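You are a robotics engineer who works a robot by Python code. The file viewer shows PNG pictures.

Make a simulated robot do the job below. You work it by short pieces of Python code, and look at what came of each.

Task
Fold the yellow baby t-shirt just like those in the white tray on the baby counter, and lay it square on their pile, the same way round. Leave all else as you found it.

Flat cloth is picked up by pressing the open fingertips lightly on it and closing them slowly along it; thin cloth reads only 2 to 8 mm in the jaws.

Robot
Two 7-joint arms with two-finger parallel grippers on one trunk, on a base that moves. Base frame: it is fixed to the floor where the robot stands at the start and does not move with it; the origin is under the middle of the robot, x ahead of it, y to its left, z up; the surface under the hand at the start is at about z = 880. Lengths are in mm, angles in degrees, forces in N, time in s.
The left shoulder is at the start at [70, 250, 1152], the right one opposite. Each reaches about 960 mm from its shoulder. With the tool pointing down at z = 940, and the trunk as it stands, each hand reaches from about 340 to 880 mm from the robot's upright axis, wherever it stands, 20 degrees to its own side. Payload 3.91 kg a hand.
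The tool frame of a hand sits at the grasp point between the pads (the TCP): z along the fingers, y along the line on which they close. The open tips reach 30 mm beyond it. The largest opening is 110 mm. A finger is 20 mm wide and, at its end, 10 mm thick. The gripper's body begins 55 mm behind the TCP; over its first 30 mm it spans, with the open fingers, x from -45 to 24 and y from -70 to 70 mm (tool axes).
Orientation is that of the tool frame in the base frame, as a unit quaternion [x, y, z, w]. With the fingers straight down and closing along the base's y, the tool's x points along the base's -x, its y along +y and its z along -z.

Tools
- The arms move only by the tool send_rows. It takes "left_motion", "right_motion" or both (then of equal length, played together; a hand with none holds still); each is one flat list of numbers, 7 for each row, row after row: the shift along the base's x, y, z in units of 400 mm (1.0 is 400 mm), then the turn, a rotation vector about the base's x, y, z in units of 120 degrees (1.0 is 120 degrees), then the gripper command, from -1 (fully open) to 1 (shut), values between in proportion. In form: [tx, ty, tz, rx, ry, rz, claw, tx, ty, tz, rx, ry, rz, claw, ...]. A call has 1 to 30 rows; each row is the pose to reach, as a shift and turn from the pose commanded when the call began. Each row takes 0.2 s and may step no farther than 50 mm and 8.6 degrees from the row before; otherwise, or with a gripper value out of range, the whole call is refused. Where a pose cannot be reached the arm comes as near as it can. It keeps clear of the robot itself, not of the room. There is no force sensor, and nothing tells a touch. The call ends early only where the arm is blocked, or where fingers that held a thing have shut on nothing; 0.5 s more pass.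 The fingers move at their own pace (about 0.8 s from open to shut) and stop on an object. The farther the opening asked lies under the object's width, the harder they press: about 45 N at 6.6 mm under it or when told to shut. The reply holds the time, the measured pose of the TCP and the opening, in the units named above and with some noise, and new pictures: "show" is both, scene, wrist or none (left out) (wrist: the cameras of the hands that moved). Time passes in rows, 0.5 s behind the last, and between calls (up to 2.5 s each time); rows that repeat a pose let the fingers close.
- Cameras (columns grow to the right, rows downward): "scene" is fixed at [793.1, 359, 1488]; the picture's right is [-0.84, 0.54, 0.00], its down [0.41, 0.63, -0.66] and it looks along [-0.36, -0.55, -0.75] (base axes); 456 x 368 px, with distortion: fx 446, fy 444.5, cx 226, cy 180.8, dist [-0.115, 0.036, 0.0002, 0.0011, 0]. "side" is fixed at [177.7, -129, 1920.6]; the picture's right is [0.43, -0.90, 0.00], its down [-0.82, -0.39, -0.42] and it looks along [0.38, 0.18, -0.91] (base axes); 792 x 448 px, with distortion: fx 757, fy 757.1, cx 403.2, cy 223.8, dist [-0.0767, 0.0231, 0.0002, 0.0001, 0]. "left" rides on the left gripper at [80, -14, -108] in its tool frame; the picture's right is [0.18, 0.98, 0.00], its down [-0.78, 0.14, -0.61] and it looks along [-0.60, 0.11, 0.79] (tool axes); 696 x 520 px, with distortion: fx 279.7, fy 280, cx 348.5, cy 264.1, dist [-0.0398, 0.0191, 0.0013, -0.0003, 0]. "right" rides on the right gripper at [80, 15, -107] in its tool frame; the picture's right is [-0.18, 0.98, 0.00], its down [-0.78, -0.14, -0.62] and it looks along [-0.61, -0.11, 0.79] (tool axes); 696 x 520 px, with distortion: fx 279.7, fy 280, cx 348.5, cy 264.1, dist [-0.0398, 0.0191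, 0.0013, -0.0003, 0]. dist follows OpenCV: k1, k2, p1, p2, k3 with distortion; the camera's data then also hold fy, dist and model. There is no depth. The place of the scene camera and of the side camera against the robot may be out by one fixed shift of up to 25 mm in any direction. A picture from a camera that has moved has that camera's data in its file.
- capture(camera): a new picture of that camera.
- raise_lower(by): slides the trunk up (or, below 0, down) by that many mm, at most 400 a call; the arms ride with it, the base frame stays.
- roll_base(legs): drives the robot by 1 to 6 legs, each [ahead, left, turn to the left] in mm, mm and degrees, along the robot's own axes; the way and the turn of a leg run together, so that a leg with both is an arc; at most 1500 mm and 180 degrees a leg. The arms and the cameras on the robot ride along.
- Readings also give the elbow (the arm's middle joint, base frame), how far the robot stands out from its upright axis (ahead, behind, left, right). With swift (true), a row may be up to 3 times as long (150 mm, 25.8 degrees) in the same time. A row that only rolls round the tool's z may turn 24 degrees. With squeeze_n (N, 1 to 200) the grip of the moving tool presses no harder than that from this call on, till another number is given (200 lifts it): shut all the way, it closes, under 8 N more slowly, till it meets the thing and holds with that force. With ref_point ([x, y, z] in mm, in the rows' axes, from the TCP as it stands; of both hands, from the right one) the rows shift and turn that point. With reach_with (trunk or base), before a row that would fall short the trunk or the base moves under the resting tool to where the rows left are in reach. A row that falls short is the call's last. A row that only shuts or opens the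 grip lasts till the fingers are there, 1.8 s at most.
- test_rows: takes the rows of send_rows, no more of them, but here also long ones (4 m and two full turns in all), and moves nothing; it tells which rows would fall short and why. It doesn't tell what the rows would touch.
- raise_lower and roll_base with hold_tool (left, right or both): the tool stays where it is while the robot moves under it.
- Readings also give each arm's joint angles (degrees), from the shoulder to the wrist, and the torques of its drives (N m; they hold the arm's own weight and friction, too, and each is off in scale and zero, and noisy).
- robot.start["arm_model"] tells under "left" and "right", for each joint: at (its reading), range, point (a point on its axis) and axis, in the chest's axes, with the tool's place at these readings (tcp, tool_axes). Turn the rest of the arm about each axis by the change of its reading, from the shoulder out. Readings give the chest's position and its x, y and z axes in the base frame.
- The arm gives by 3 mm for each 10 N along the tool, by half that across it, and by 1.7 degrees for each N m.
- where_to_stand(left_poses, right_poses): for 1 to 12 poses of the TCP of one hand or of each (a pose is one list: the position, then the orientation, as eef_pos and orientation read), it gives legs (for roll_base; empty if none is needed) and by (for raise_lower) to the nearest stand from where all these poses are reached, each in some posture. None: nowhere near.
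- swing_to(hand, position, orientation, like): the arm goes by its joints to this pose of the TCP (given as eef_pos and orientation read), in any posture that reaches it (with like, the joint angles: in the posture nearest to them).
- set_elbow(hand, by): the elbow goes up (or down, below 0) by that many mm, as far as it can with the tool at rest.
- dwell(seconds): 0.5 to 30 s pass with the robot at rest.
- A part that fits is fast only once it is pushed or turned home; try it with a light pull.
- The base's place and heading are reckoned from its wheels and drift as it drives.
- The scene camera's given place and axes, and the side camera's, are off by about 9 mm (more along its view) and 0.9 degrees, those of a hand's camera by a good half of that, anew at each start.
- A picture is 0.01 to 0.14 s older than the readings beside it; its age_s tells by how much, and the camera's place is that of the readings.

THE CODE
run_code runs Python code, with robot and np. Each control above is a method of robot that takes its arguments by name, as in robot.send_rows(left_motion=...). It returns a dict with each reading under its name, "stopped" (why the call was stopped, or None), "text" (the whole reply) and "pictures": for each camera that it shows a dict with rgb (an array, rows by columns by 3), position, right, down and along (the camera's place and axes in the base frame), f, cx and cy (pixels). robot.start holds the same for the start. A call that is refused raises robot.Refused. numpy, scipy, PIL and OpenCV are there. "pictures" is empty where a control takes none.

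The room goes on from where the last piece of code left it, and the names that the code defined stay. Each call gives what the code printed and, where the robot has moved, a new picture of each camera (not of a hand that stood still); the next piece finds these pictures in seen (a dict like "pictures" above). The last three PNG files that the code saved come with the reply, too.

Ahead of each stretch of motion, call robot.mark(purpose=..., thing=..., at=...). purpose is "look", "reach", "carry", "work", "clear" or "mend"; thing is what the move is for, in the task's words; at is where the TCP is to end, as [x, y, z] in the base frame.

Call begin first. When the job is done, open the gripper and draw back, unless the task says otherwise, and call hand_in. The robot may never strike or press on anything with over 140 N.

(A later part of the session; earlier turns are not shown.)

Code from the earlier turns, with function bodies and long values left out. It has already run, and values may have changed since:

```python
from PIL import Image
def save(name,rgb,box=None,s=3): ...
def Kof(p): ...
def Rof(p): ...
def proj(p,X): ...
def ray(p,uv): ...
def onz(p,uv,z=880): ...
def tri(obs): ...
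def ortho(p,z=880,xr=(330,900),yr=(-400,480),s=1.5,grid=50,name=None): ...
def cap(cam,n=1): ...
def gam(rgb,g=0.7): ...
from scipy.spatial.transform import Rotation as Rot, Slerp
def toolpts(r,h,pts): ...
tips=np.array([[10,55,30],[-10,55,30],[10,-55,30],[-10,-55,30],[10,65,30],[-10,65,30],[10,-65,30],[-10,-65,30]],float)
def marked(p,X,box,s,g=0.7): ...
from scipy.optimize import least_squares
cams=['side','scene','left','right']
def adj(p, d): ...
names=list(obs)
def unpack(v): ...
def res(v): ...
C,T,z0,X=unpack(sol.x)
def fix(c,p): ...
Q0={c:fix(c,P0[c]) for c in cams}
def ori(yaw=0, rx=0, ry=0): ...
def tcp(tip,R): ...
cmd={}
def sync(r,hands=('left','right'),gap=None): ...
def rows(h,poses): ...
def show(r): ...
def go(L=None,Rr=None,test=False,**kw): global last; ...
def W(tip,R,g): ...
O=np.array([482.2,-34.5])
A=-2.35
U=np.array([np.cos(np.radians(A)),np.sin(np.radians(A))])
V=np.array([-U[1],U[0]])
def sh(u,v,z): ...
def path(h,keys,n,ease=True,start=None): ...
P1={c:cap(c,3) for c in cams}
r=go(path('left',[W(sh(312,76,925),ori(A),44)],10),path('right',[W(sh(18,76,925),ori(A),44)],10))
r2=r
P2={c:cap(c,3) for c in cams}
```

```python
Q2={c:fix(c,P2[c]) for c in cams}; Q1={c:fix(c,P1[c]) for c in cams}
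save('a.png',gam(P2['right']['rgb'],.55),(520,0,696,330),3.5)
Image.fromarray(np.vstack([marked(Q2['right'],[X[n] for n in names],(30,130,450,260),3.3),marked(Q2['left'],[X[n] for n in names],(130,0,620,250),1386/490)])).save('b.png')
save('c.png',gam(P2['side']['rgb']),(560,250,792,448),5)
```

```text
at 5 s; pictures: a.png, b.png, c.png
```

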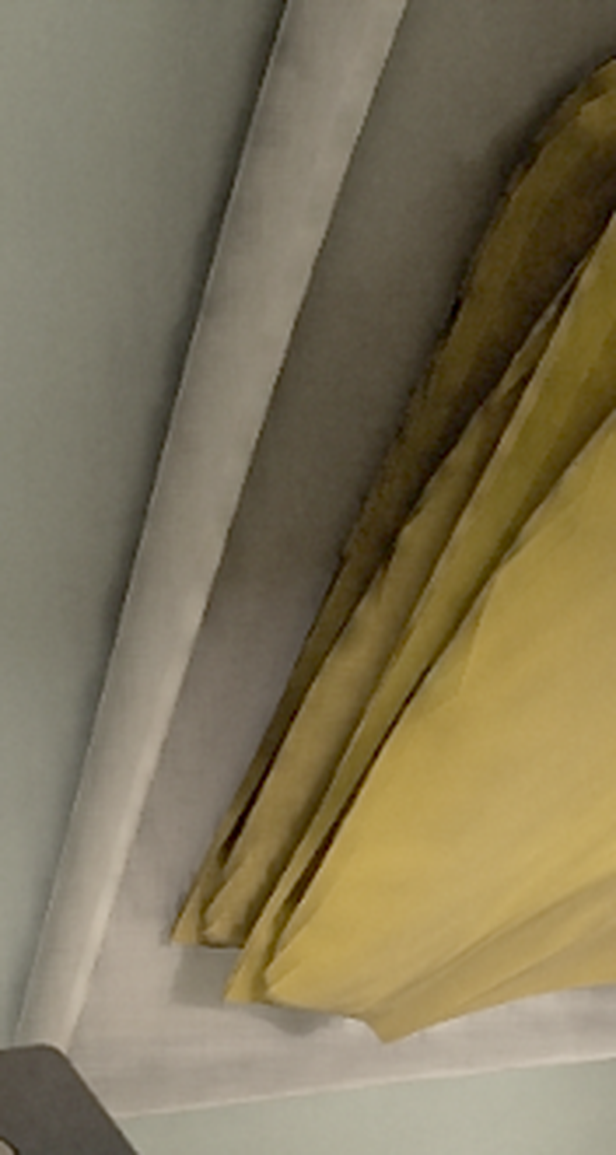

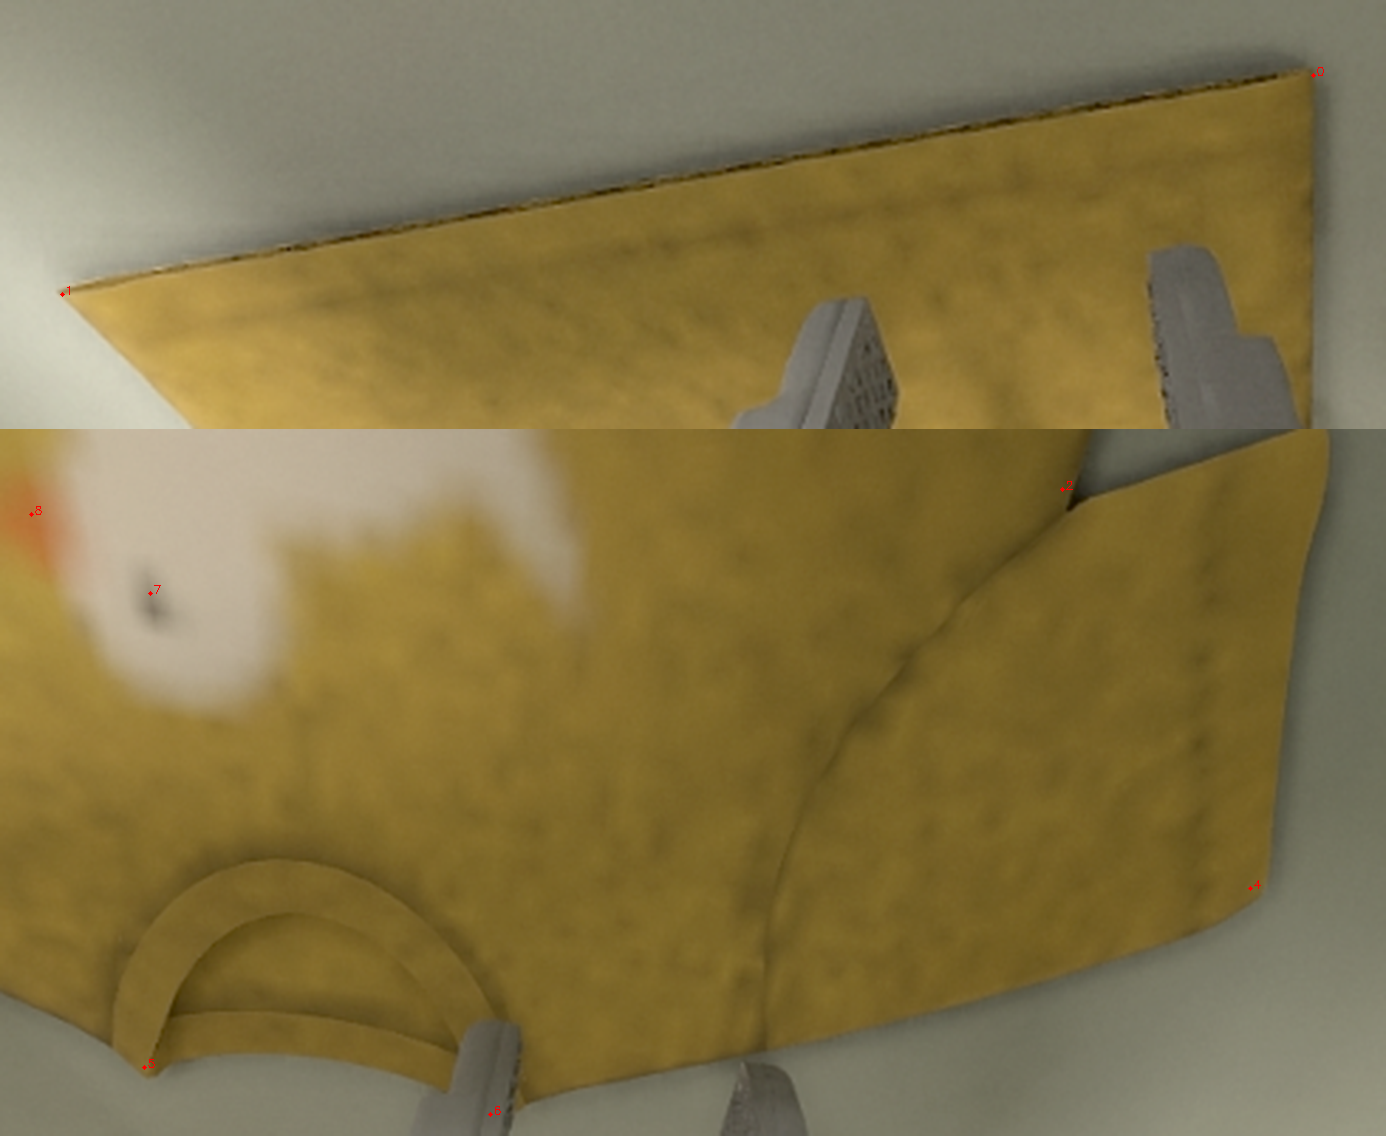

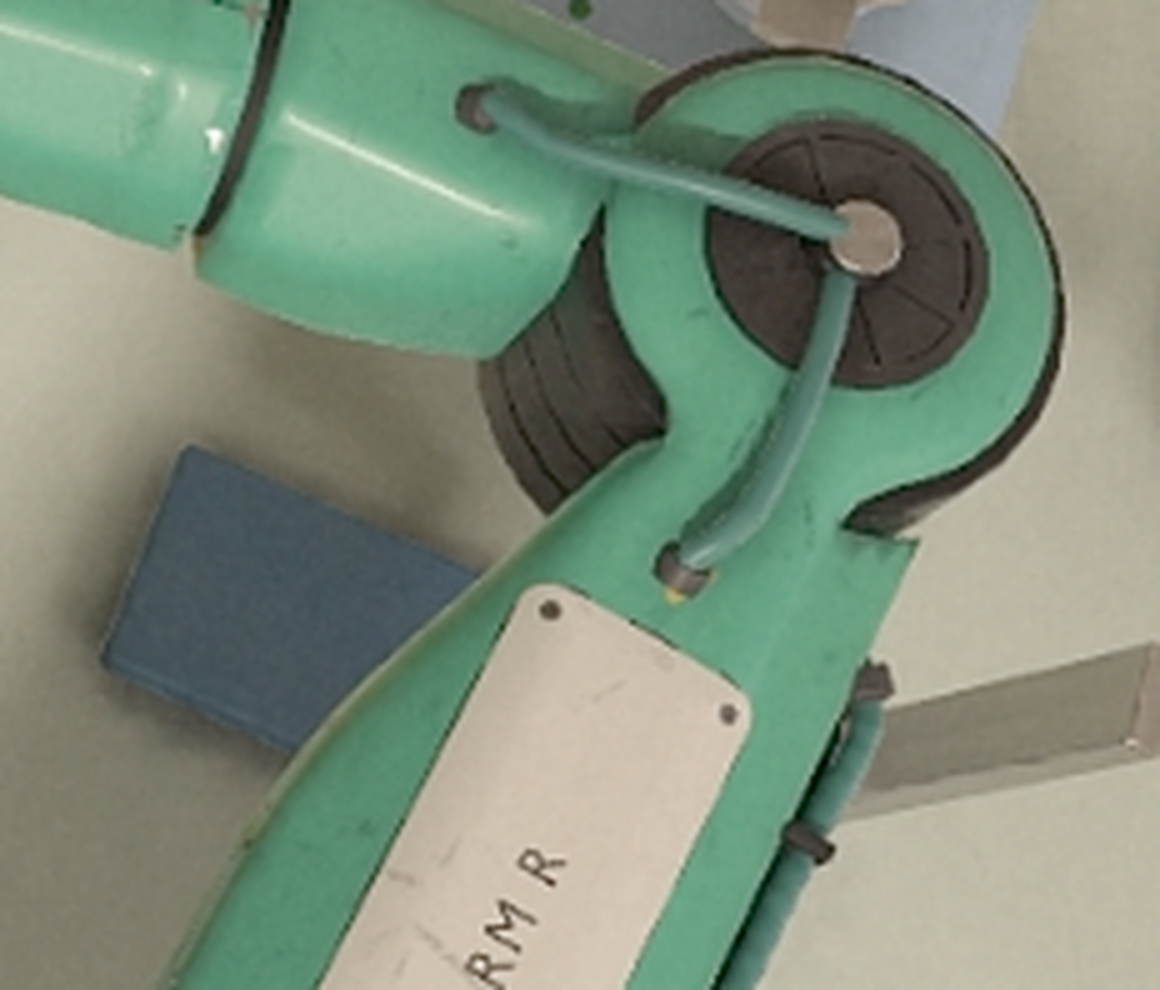

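```python
print('lever',tri([(Q2['side'],(788.1,388.5)),(Q0['scene'],(360/3-.5,32/3-.5))]))
k=1386/490
oL={'pitL':(130+1070/k-.5,(512-429)/k-.5),'slvLtip':(130+1266/k-.5,(892-429)/k-.5),'eye':(130+153/k-.5,(607-429)/k-.5),'colR':(130+150/k-.5,(1078-429)/k-.5),'beak':(130+34/k-.5,(522-429)/k-.5)}
oR={'hemL':(30+1311/3.3-.5,130+69/3.3-.5),'hemR':(30+60/3.3-.5,130+291/3.3-.5)}
def offs(p,o):
    def f(t):
        q=dict(p);q['position']=p['position']+t
        return np.concatenate([proj(q,X[n])[0]-uv for n,uv in o.items()])
    s=least_squares(f,np.zeros(3)); return s.x,s.fun
print(offs(Q2['left'],oL),offs(Q2['right'],oR))
Image.fromarray(np.vstack([marked(Q2['right'],toolpts(r2,'right',tips-np.outer(np.sign(tips[:,1]),[0,33,0])),(240,180,440,280),6),marked(Q2['left'],toolpts(r2,'left',tips-np.outer(np.sign(tips[:,1]),[0,33,0])),(240,180,440,280),6)])).save('a.png')
```

```text
lever (array([ 517.3, -452.9, 1079.8]), [0.9, 0.9])
(array([-1.6, -1.6, -2.6]), array([ 1. , -3.7, -2.2,  3. ,  0.7, -0.5, -0.9,  0.1,  0.5,  1.9])) (array([1. , 0.3, 0.6]), array([ 0. ,  0.3, -0.1, -0.3]))
at 5 s; pictures: a.png
```

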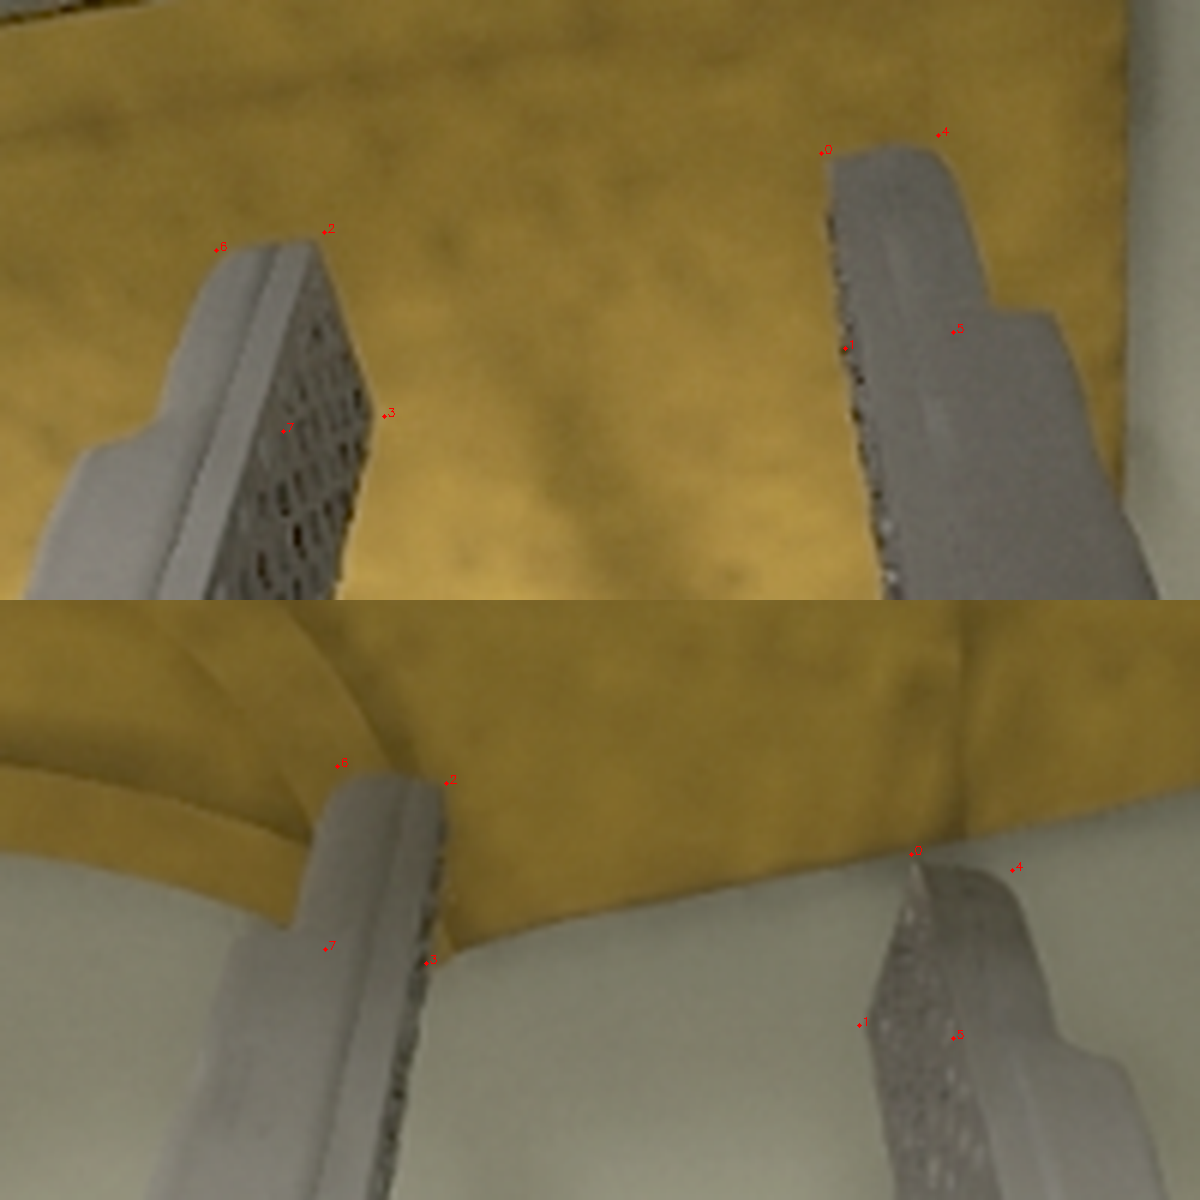

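```python
def rd(n=6):
    rs=[robot.capture(camera='scene') for _ in range(n)]
    if 'left_eef_pos' not in rs[0]: print(rs[0].keys()); return
    for h in ('left','right'):
        print(h,'err',np.round(np.mean([r[h+'_eef_pos'] for r in rs],0)-cmd[h][0],2),'tq',np.round(np.mean([r[h+'_joint torques'] for r in rs],0),2).tolist(),'gap',np.mean([r[h+'_finger_gap'] for r in rs]).round(1))
rd()
robot.mark(purpose='reach',thing='yellow baby t-shirt',at=[798,30,912])
r=go(path('left',[W(sh(313,77,883.5),ori(A),44)],5),path('right',[W(sh(18,76,881),ori(A),44)],5))
rd()
```

```text
dict_keys(['stopped', 'text', 'taken', 'pictures'])
t 6.1 stopped None
left tcp [797.6, 29.2, 915.4] err [-0.5 -0.4  1.9] rot [-0.  -0.1  0.3] gap 44.0 elbow [527.0, 285.0, 1141.8] 
   q [88.8, 10.8, -95.1, 57.9, 91.6, -84.6, 45.0] tq [28.44, -1.02, 7.99, -0.47, 0.27, 0.23, 0.1]
right tcp [502.5, 40.6, 911.1] err [-0.8 -0.1  0.1] rot [0.  0.3 0.3] gap 44.0 elbow [524.9, -328.0, 1130.0] 
   q [87.0, 11.2, -94.4, 108.2, -94.3, 86.1, -80.7] tq [23.71, -0.84, 9.85, -0.14, -0.14, 0.0, 0.15]
dict_keys(['stopped', 'text', 'taken', 'pictures'])
at 6 s; pictures: scene, right, left, side
```

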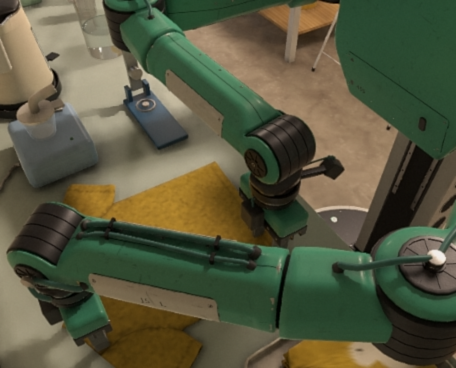

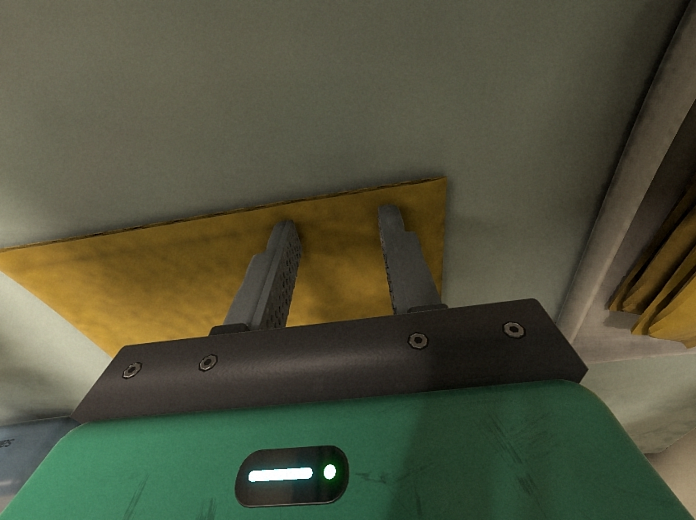

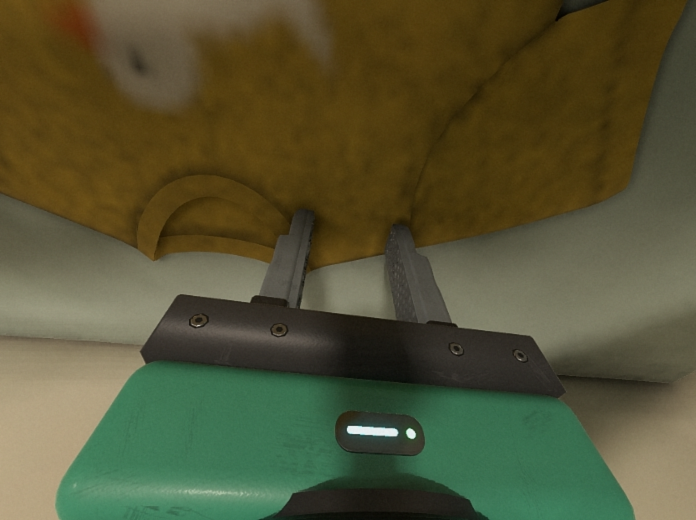

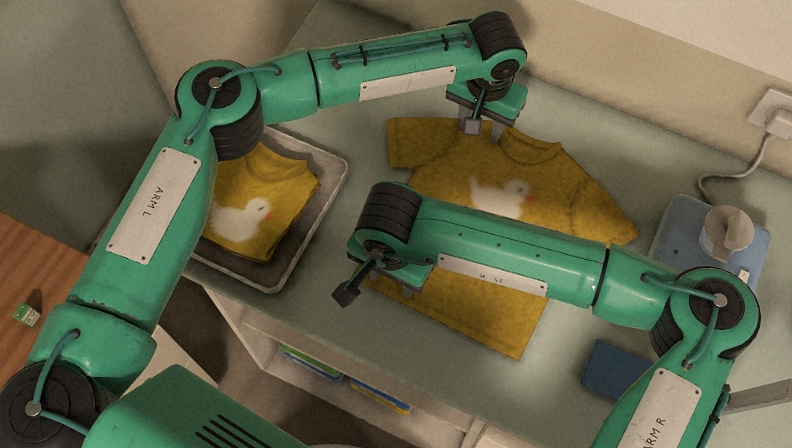

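```python
r=go(None,[W(sh(18.5,76,878),ori(A),44)]*2)
```

```text
t 6.7 stopped None
left tcp [797.6, 29.2, 915.4] err [-0.5 -0.4  1.9] rot [-0.  -0.1  0.3] gap 44.0 elbow [527.0, 285.0, 1141.8] 
   q [88.7, 10.8, -95.1, 57.8, 91.6, -84.6, 44.9] tq [29.41, 0.06, 7.46, -0.62, 0.26, 0.02, 0.03]
right tcp [503.1, 40.6, 909.6] err [-0.7 -0.1  1.6] rot [0.  0.3 0.3] gap 44.0 elbow [525.0, -328.0, 1129.0] 
   q [86.8, 11.2, -94.6, 108.0, -94.4, 86.0, -80.9] tq [22.48, -1.11, 9.03, -0.88, -0.14, 0.11, 0.08]
at 7 s; pictures: scene, side
```

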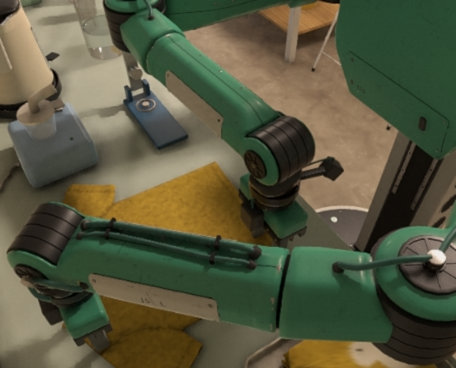

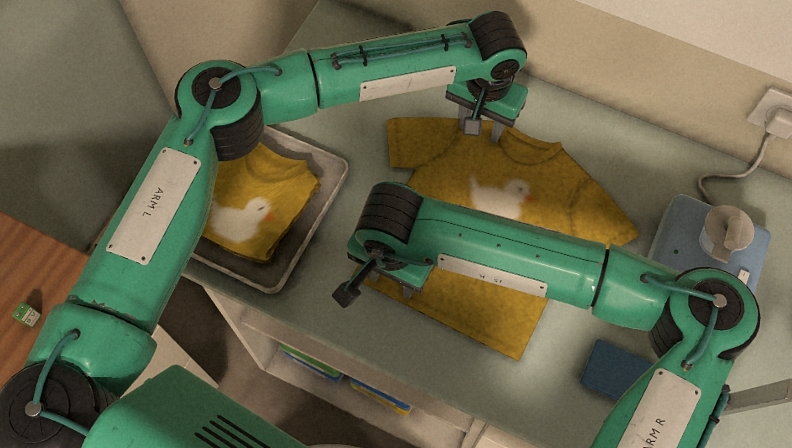

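```python
def grip(h,gs): return [(cmd[h][0],cmd[h][1],g) for g in gs]
robot.mark(purpose='work',thing='yellow baby t-shirt',at=[798,30,913])
gs=[38,32,26,20,14,8,2,0]
r=go(grip('left',gs),grip('right',gs))
def look(n=2,g=.65):
    global Pn,Qn
    Pn={c:cap(c,n) for c in cams}; Qn={c:fix(c,Pn[c]) for c in cams}
    for c in cams: Qn[c]['rgb']=gam(Qn[c]['rgb'],g)
look()
Image.fromarray(np.vstack([marked(Pn['right'],None,(180,130,500,300),4,.55),marked(Pn['left'],None,(180,130,500,300),4,.55)])).save('a.png')
```

```text
t 9.9 stopped None
left tcp [797.3, 29.3, 915.5] err [-0.8 -0.3  2. ] rot [ 0.2 -0.  -0.3] gap 3.5 elbow [527.1, 284.8, 1141.1] 
   q [88.7, 10.8, -95.0, 57.8, 91.4, -84.8, 44.5] tq [29.24, -0.06, 7.65, -0.82, 0.17, 0.27, 0.03]
right tcp [503.2, 40.6, 909.7] err [-0.6 -0.1  1.7] rot [-0.1  0.3 -0.2] gap 3.0 elbow [525.0, -328.0, 1129.0] 
   q [86.9, 11.1, -94.6, 107.9, -94.4, 86.1, -80.5] tq [22.22, -2.03, 9.38, -0.67, -0.06, -0.12, 0.1]
at 10 s; pictures: scene, right, left, side, a.png
```

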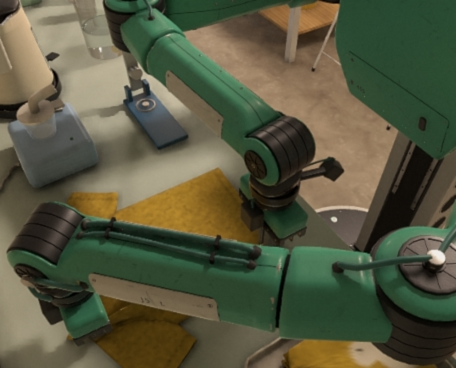

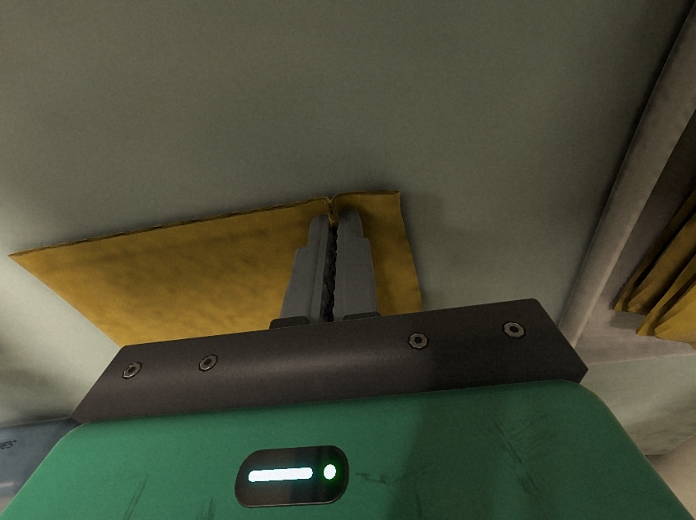

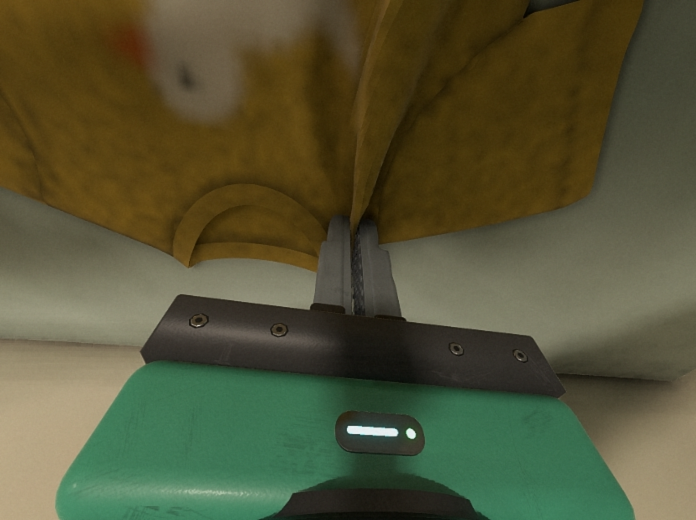

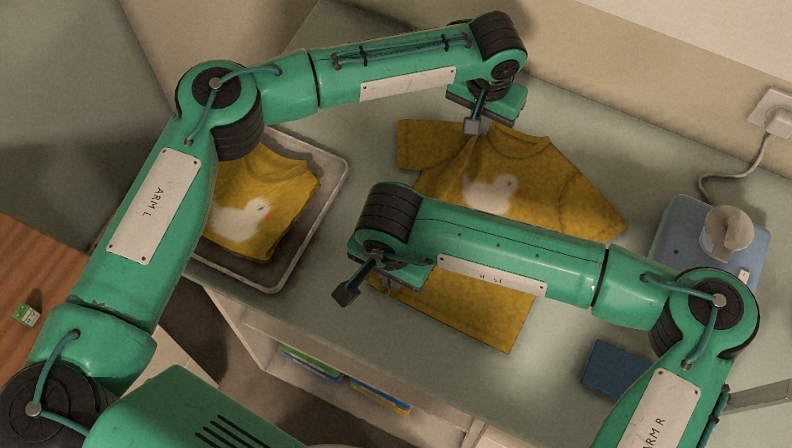

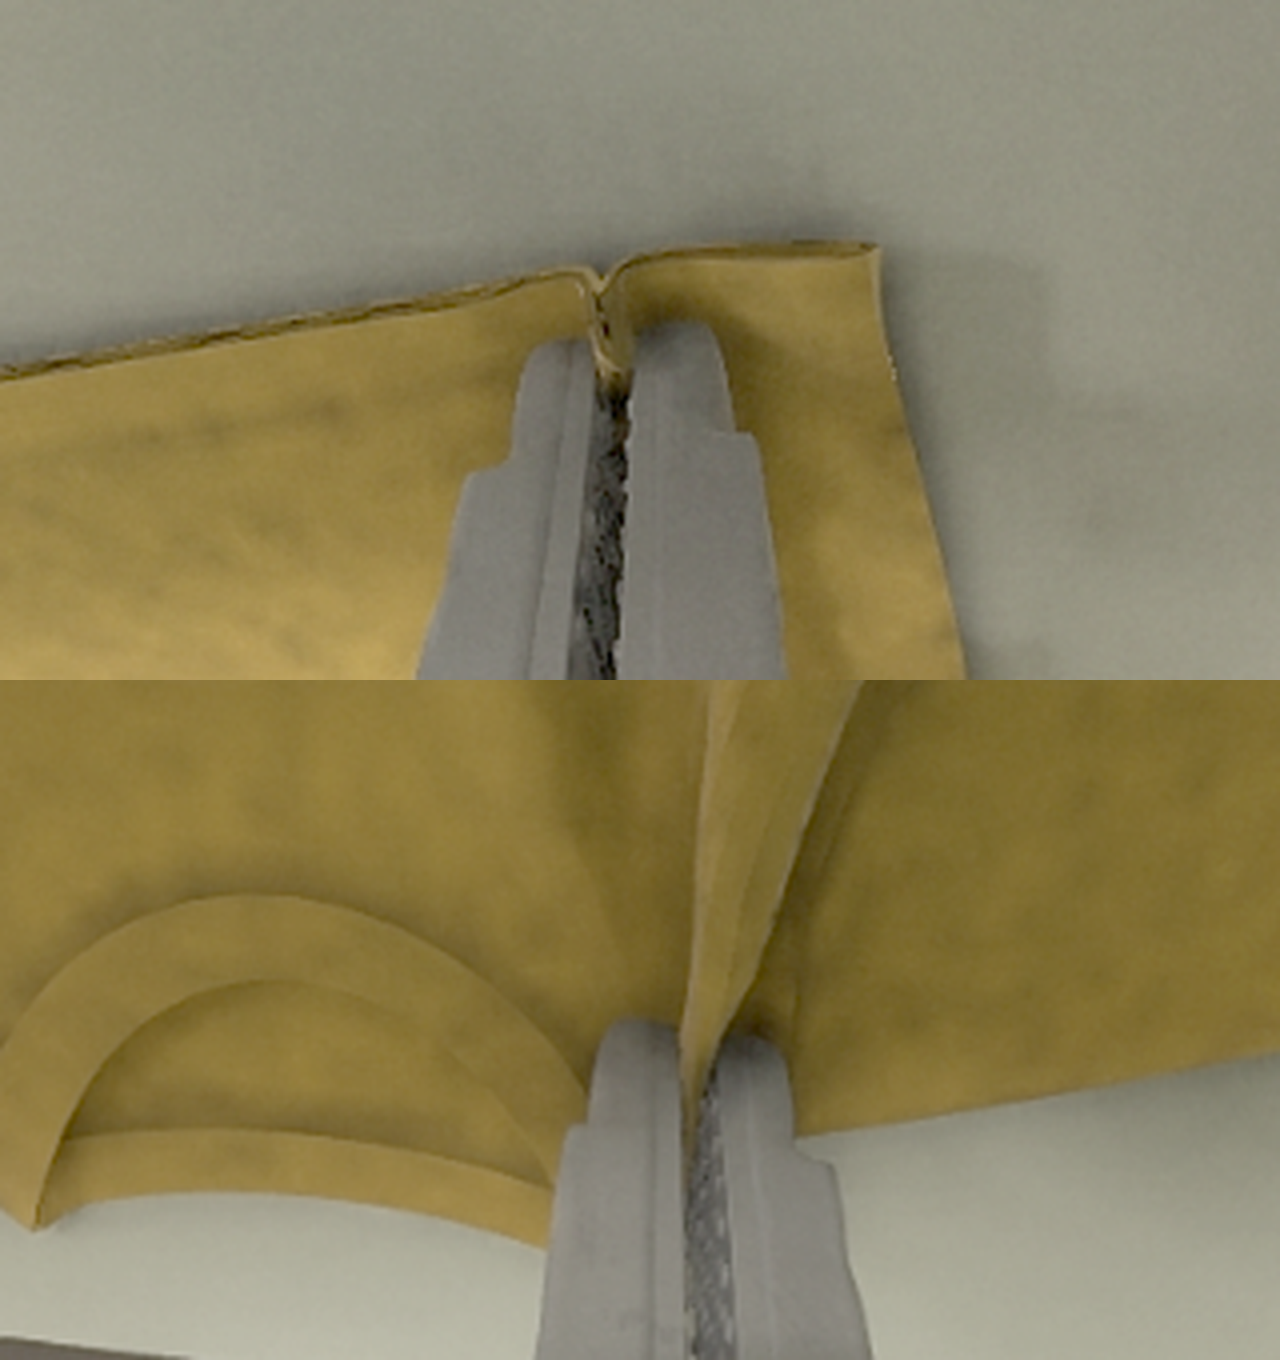

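```python
ZL,ZR=885.3,879.6   # told tip height at which each hand touches the cloth on the counter
def pair(v,h,rx=0,g=0,du=0,st=1.5):
    return W(sh(313+du+st,v+1,ZL+h),ori(A,rx),g),W(sh(18.5+du-st,v,ZR+h),ori(A,rx),g)
def gopair(keys,n,**kw):
    return go(path('left',[k[0] for k in keys],n),path('right',[k[1] for k in keys],n),**kw)
robot.mark(purpose='work',thing='yellow baby t-shirt',at=[795,-45,1060])
r=gopair([pair(70,30),pair(45,90),pair(5,145)],12)
look()
```

```text
t 13.0 stopped stopped in row 12 (left hand): the arm was blocked; the commanded pose is now the measured one
left tcp [795.5, -30.3, 1043.9] err [ -1.2  11.1 -16.4] rot [0.8 0.9 0.2] gap 3.5 elbow [526.0, 219.0, 1205.0] 
   q [97.7, 1.0, -90.6, 47.8, 95.8, -96.1, 44.6] tq [43.57, -6.73, 11.61, 1.32, 0.0, -0.06, 0.19]
right tcp [499.3, -23.3, 1053.3] err [-0.1  6.9 -1.3] rot [-0.1  0.3 -0.1] gap 3.0 elbow [505.9, -394.9, 1207.9] 
   q [98.2, 21.3, -83.4, 115.2, -79.0, 95.3, -82.7] tq [21.35, -0.57, 8.91, -2.4, 0.07, 0.02, 0.14]
at 14 s; pictures: scene, right, left, side
```

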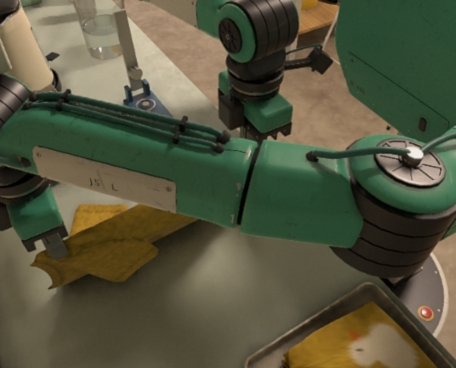

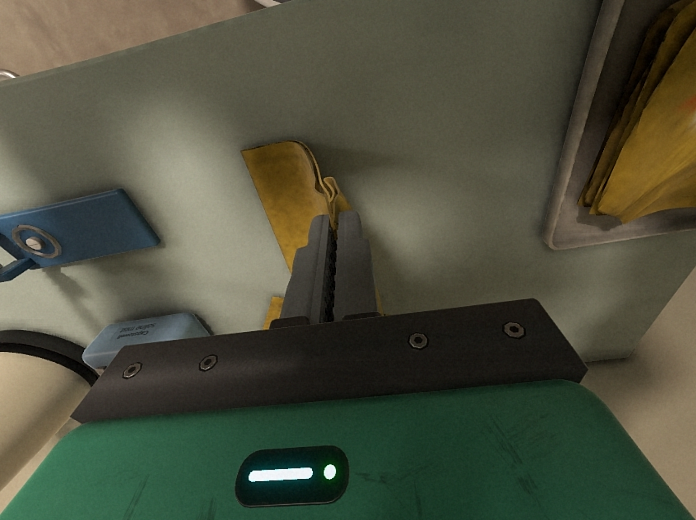

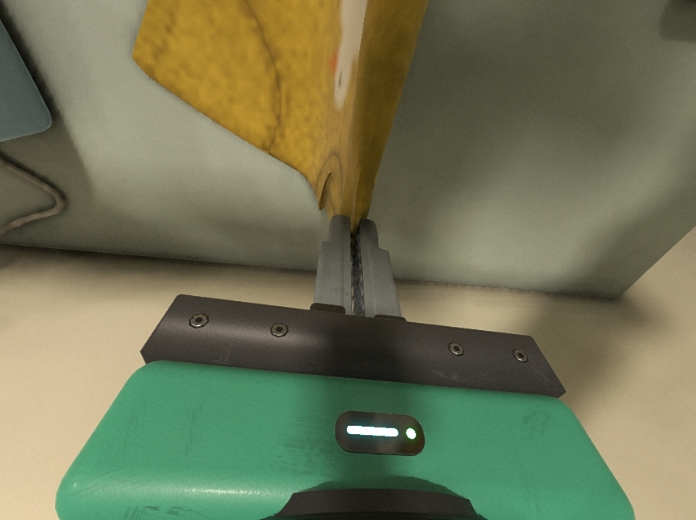

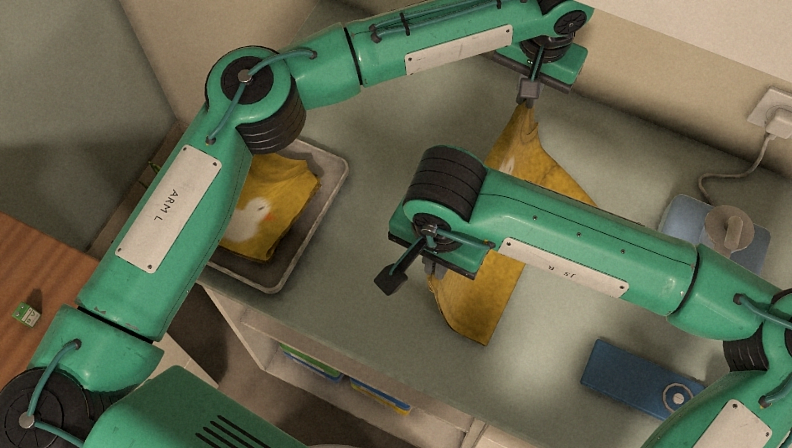

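```python
print(r['text']); sync(r)
save('a.png',Qn['side']['rgb'],(440,0,792,220),4)
save('b.png',Qn['scene']['rgb'],(0,170,240,320),6)
save('c.png',Qn['right']['rgb'],(220,120,420,340),5)
for z in (1260,1280,1300,1320): print(z,onz(Qn['side'],[(570,0),(680,42),(790,86)],z).tolist())
```

```text
clock: 13.0
left_eef_pos: [795.5, -30.3, 1043.9]
left_orientation: [0.019, 1.0, 0.007, -0.008]
left_finger_gap: 3.5
left_joint angles: [97.7, 1.0, -90.6, 47.8, 95.8, -96.1, 44.6]
left_joint torques: [43.57, -6.73, 11.61, 1.32, 0.0, -0.06, 0.19]
left_elbow: [526.0, 219.0, 1205.0]
right_eef_pos: [499.3, -23.3, 1053.3]
right_orientation: [0.021, 1.0, -0.001, -0.003]
right_finger_gap: 3.0
right_joint angles: [98.2, 21.3, -83.4, 115.2, -79.0, 95.3, -82.7]
right_joint torques: [21.35, -0.57, 8.91, -2.4, 0.07, 0.02, 0.14]
right_elbow: [505.9, -394.9, 1207.9]
left joints allow a turn about the tool's z of: [210.0, -130.0]
right joints allow a turn about the tool's z of: [310.0, -90.0]
trunk travel left (down, up): [-586.0, 354.0]
robot x, y, heading: [63.8, -18.0, 0.1]
stands out: [790.0, 290.0, 320.0, 440.0]
chest position: [65.4, -15.6, 1151.0]
chest axes: [[1.0, 0.0009, -0.0054], [-0.0009, 1.0, -0.0032], [0.0054, 0.0032, 1.0]]
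stopped in row 12 (left hand): the arm was blocked; the commanded pose is now the measured one
1260 [[771.6539634732653, -55.37913737076302, 1260.0], [770.1141916069357, -184.75115744292606, 1260.0], [767.2461648900204, -309.85401590706795, 1260.0]]
1280 [[753.6067124028226, -57.652262723265906, 1280.0], [752.1133002199101, -183.12913051688454, 1280.0], [749.3316244836403, -304.46537326360004, 1280.0]]
1300 [[735.5594613323798, -59.92538807576878, 1300.0], [734.1124088328844, -181.50710359084303, 1300.0], [731.41708407726, -299.076730620132, 1300.0]]
1320 [[717.512210261937, -62.19851342827168, 1320.0], [716.1115174458587, -179.88507666480152, 1320.0], [713.5025436708798, -293.68808797666406, 1320.0]]
at 14 s; pictures: a.png, b.png, c.png
```

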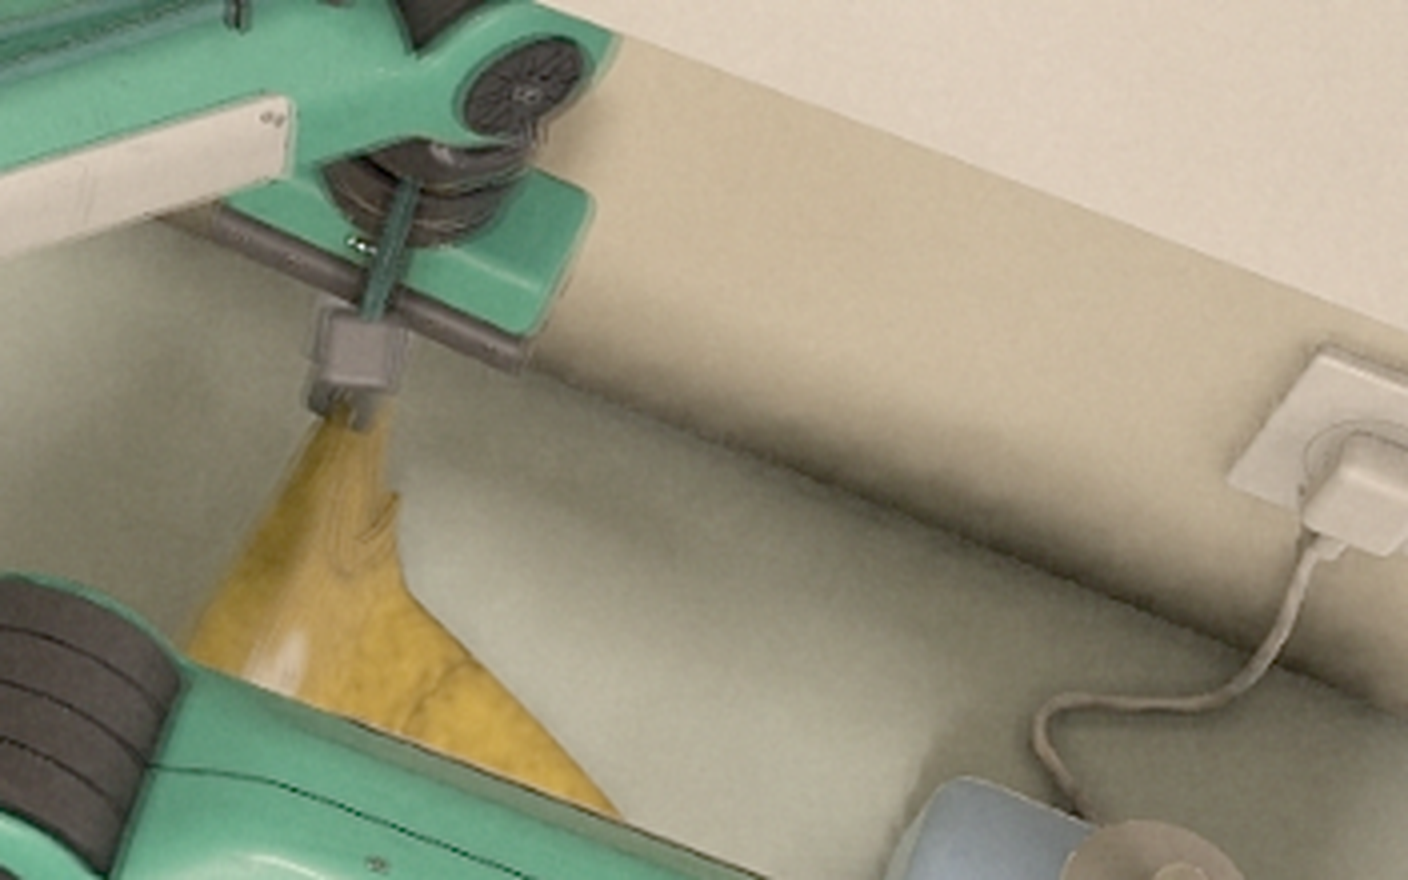

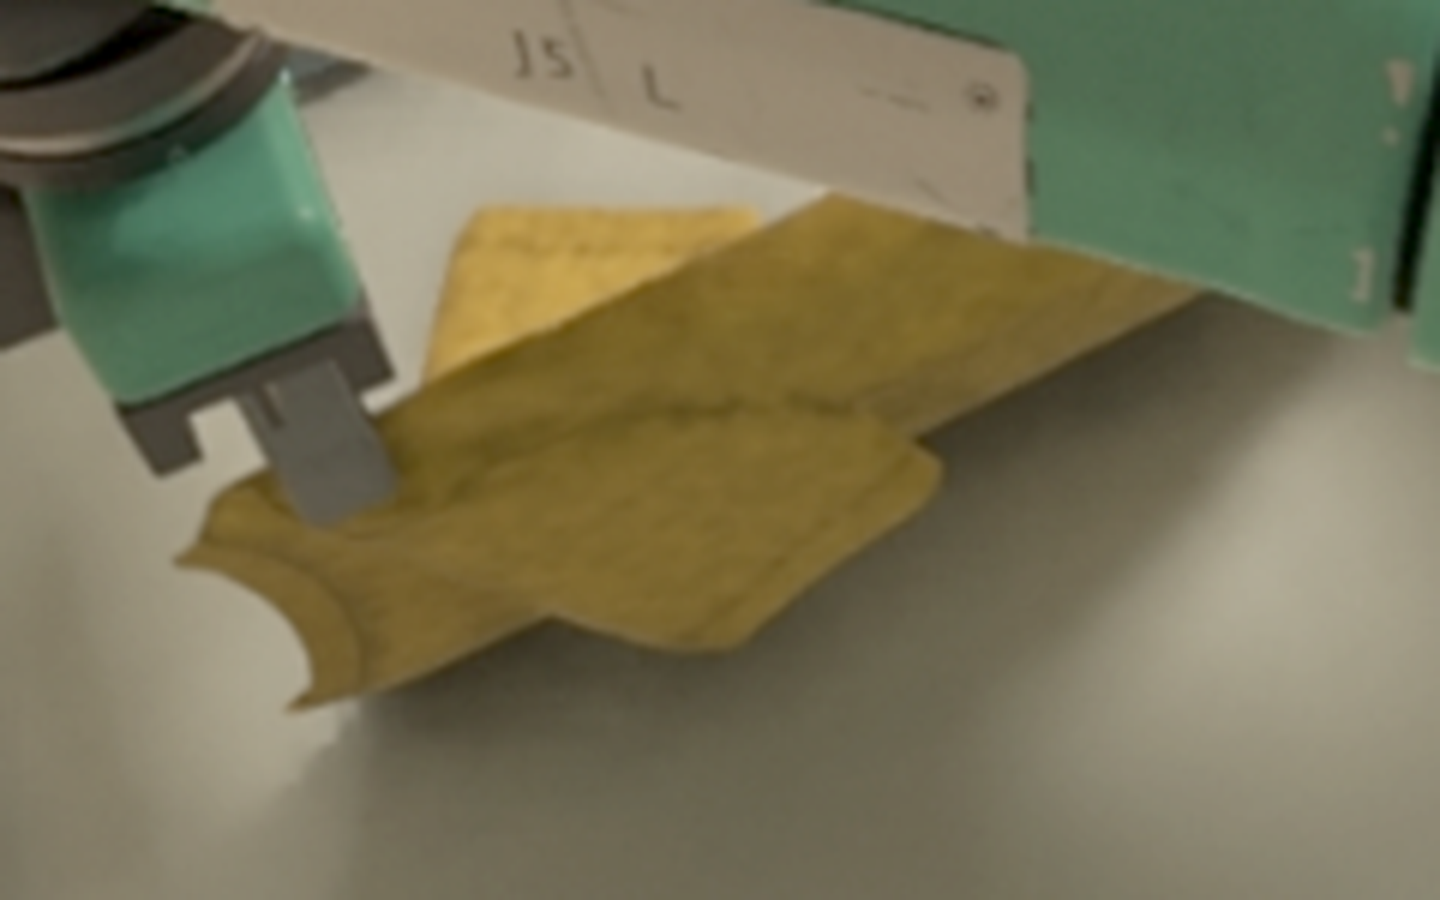

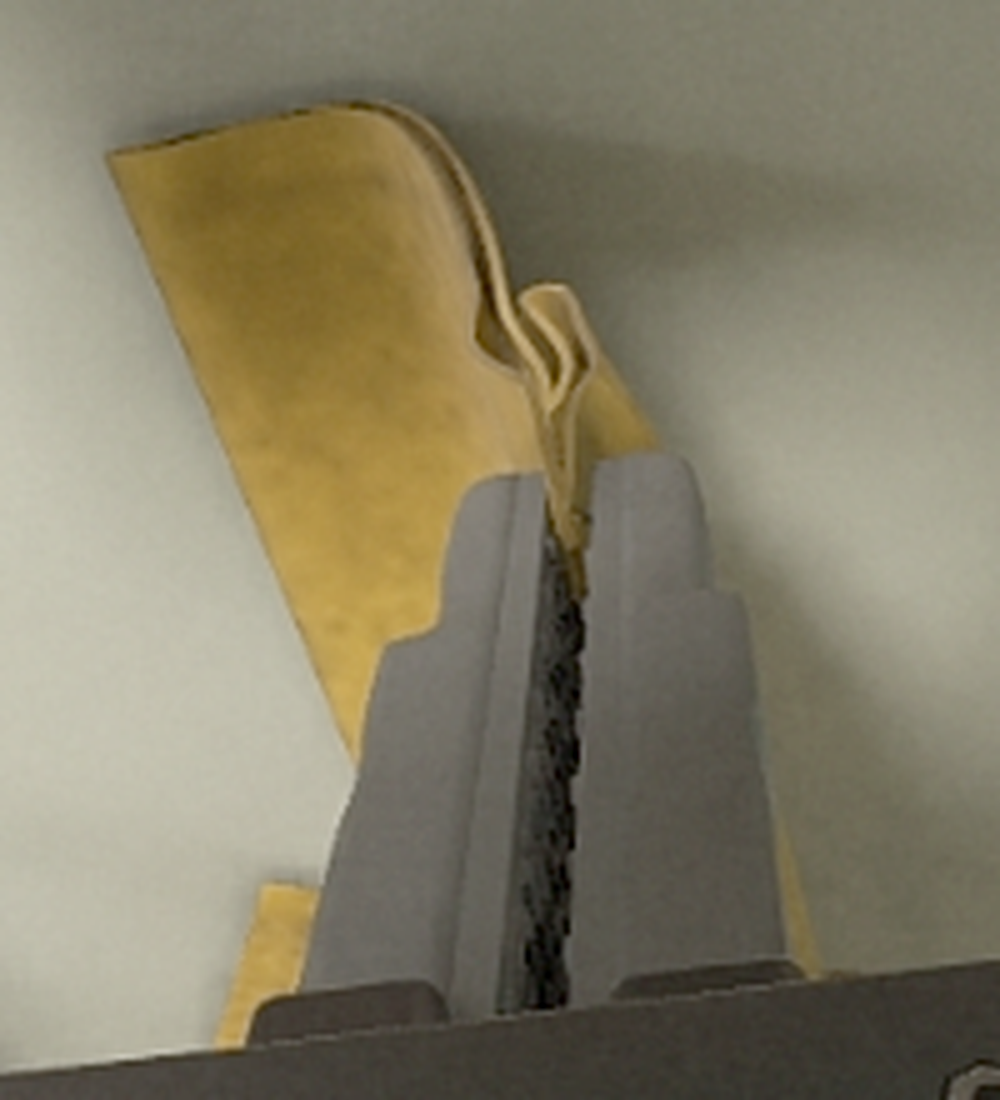

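```python
look(4)
print(Pn['left']['position'],Pn['right']['position'], Pn['left']['along'])
save('a.png',Qn['left']['rgb'],(100,0,480,280),3.5)
save('b.png',Qn['right']['rgb'],(280,130,400,250),10)
save('c.png',Qn['side']['rgb'],(380,0,640,360),3.5)
for z in (880,890,900,920): print(z,onz(Qn['scene'],[(735/6,170+650/6),(942/6,170+470/6),(550/6,170+615/6)],z).round().tolist())
```

```text
[ 716.   -43.5 1151.6] [ 419.6   -6.1 1159.4] [ 0.6  0.1 -0.8]
880 [[730.0, -29.0, 880.0], [659.0, -50.0, 880.0], [768.0, -64.0, 880.0]]
890 [[731.0, -23.0, 890.0], [661.0, -44.0, 890.0], [768.0, -58.0, 890.0]]
900 [[732.0, -17.0, 900.0], [663.0, -37.0, 900.0], [768.0, -51.0, 900.0]]
920 [[733.0, -5.0, 920.0], [666.0, -24.0, 920.0], [768.0, -38.0, 920.0]]
at 15 s; pictures: a.png, b.png, c.png
```

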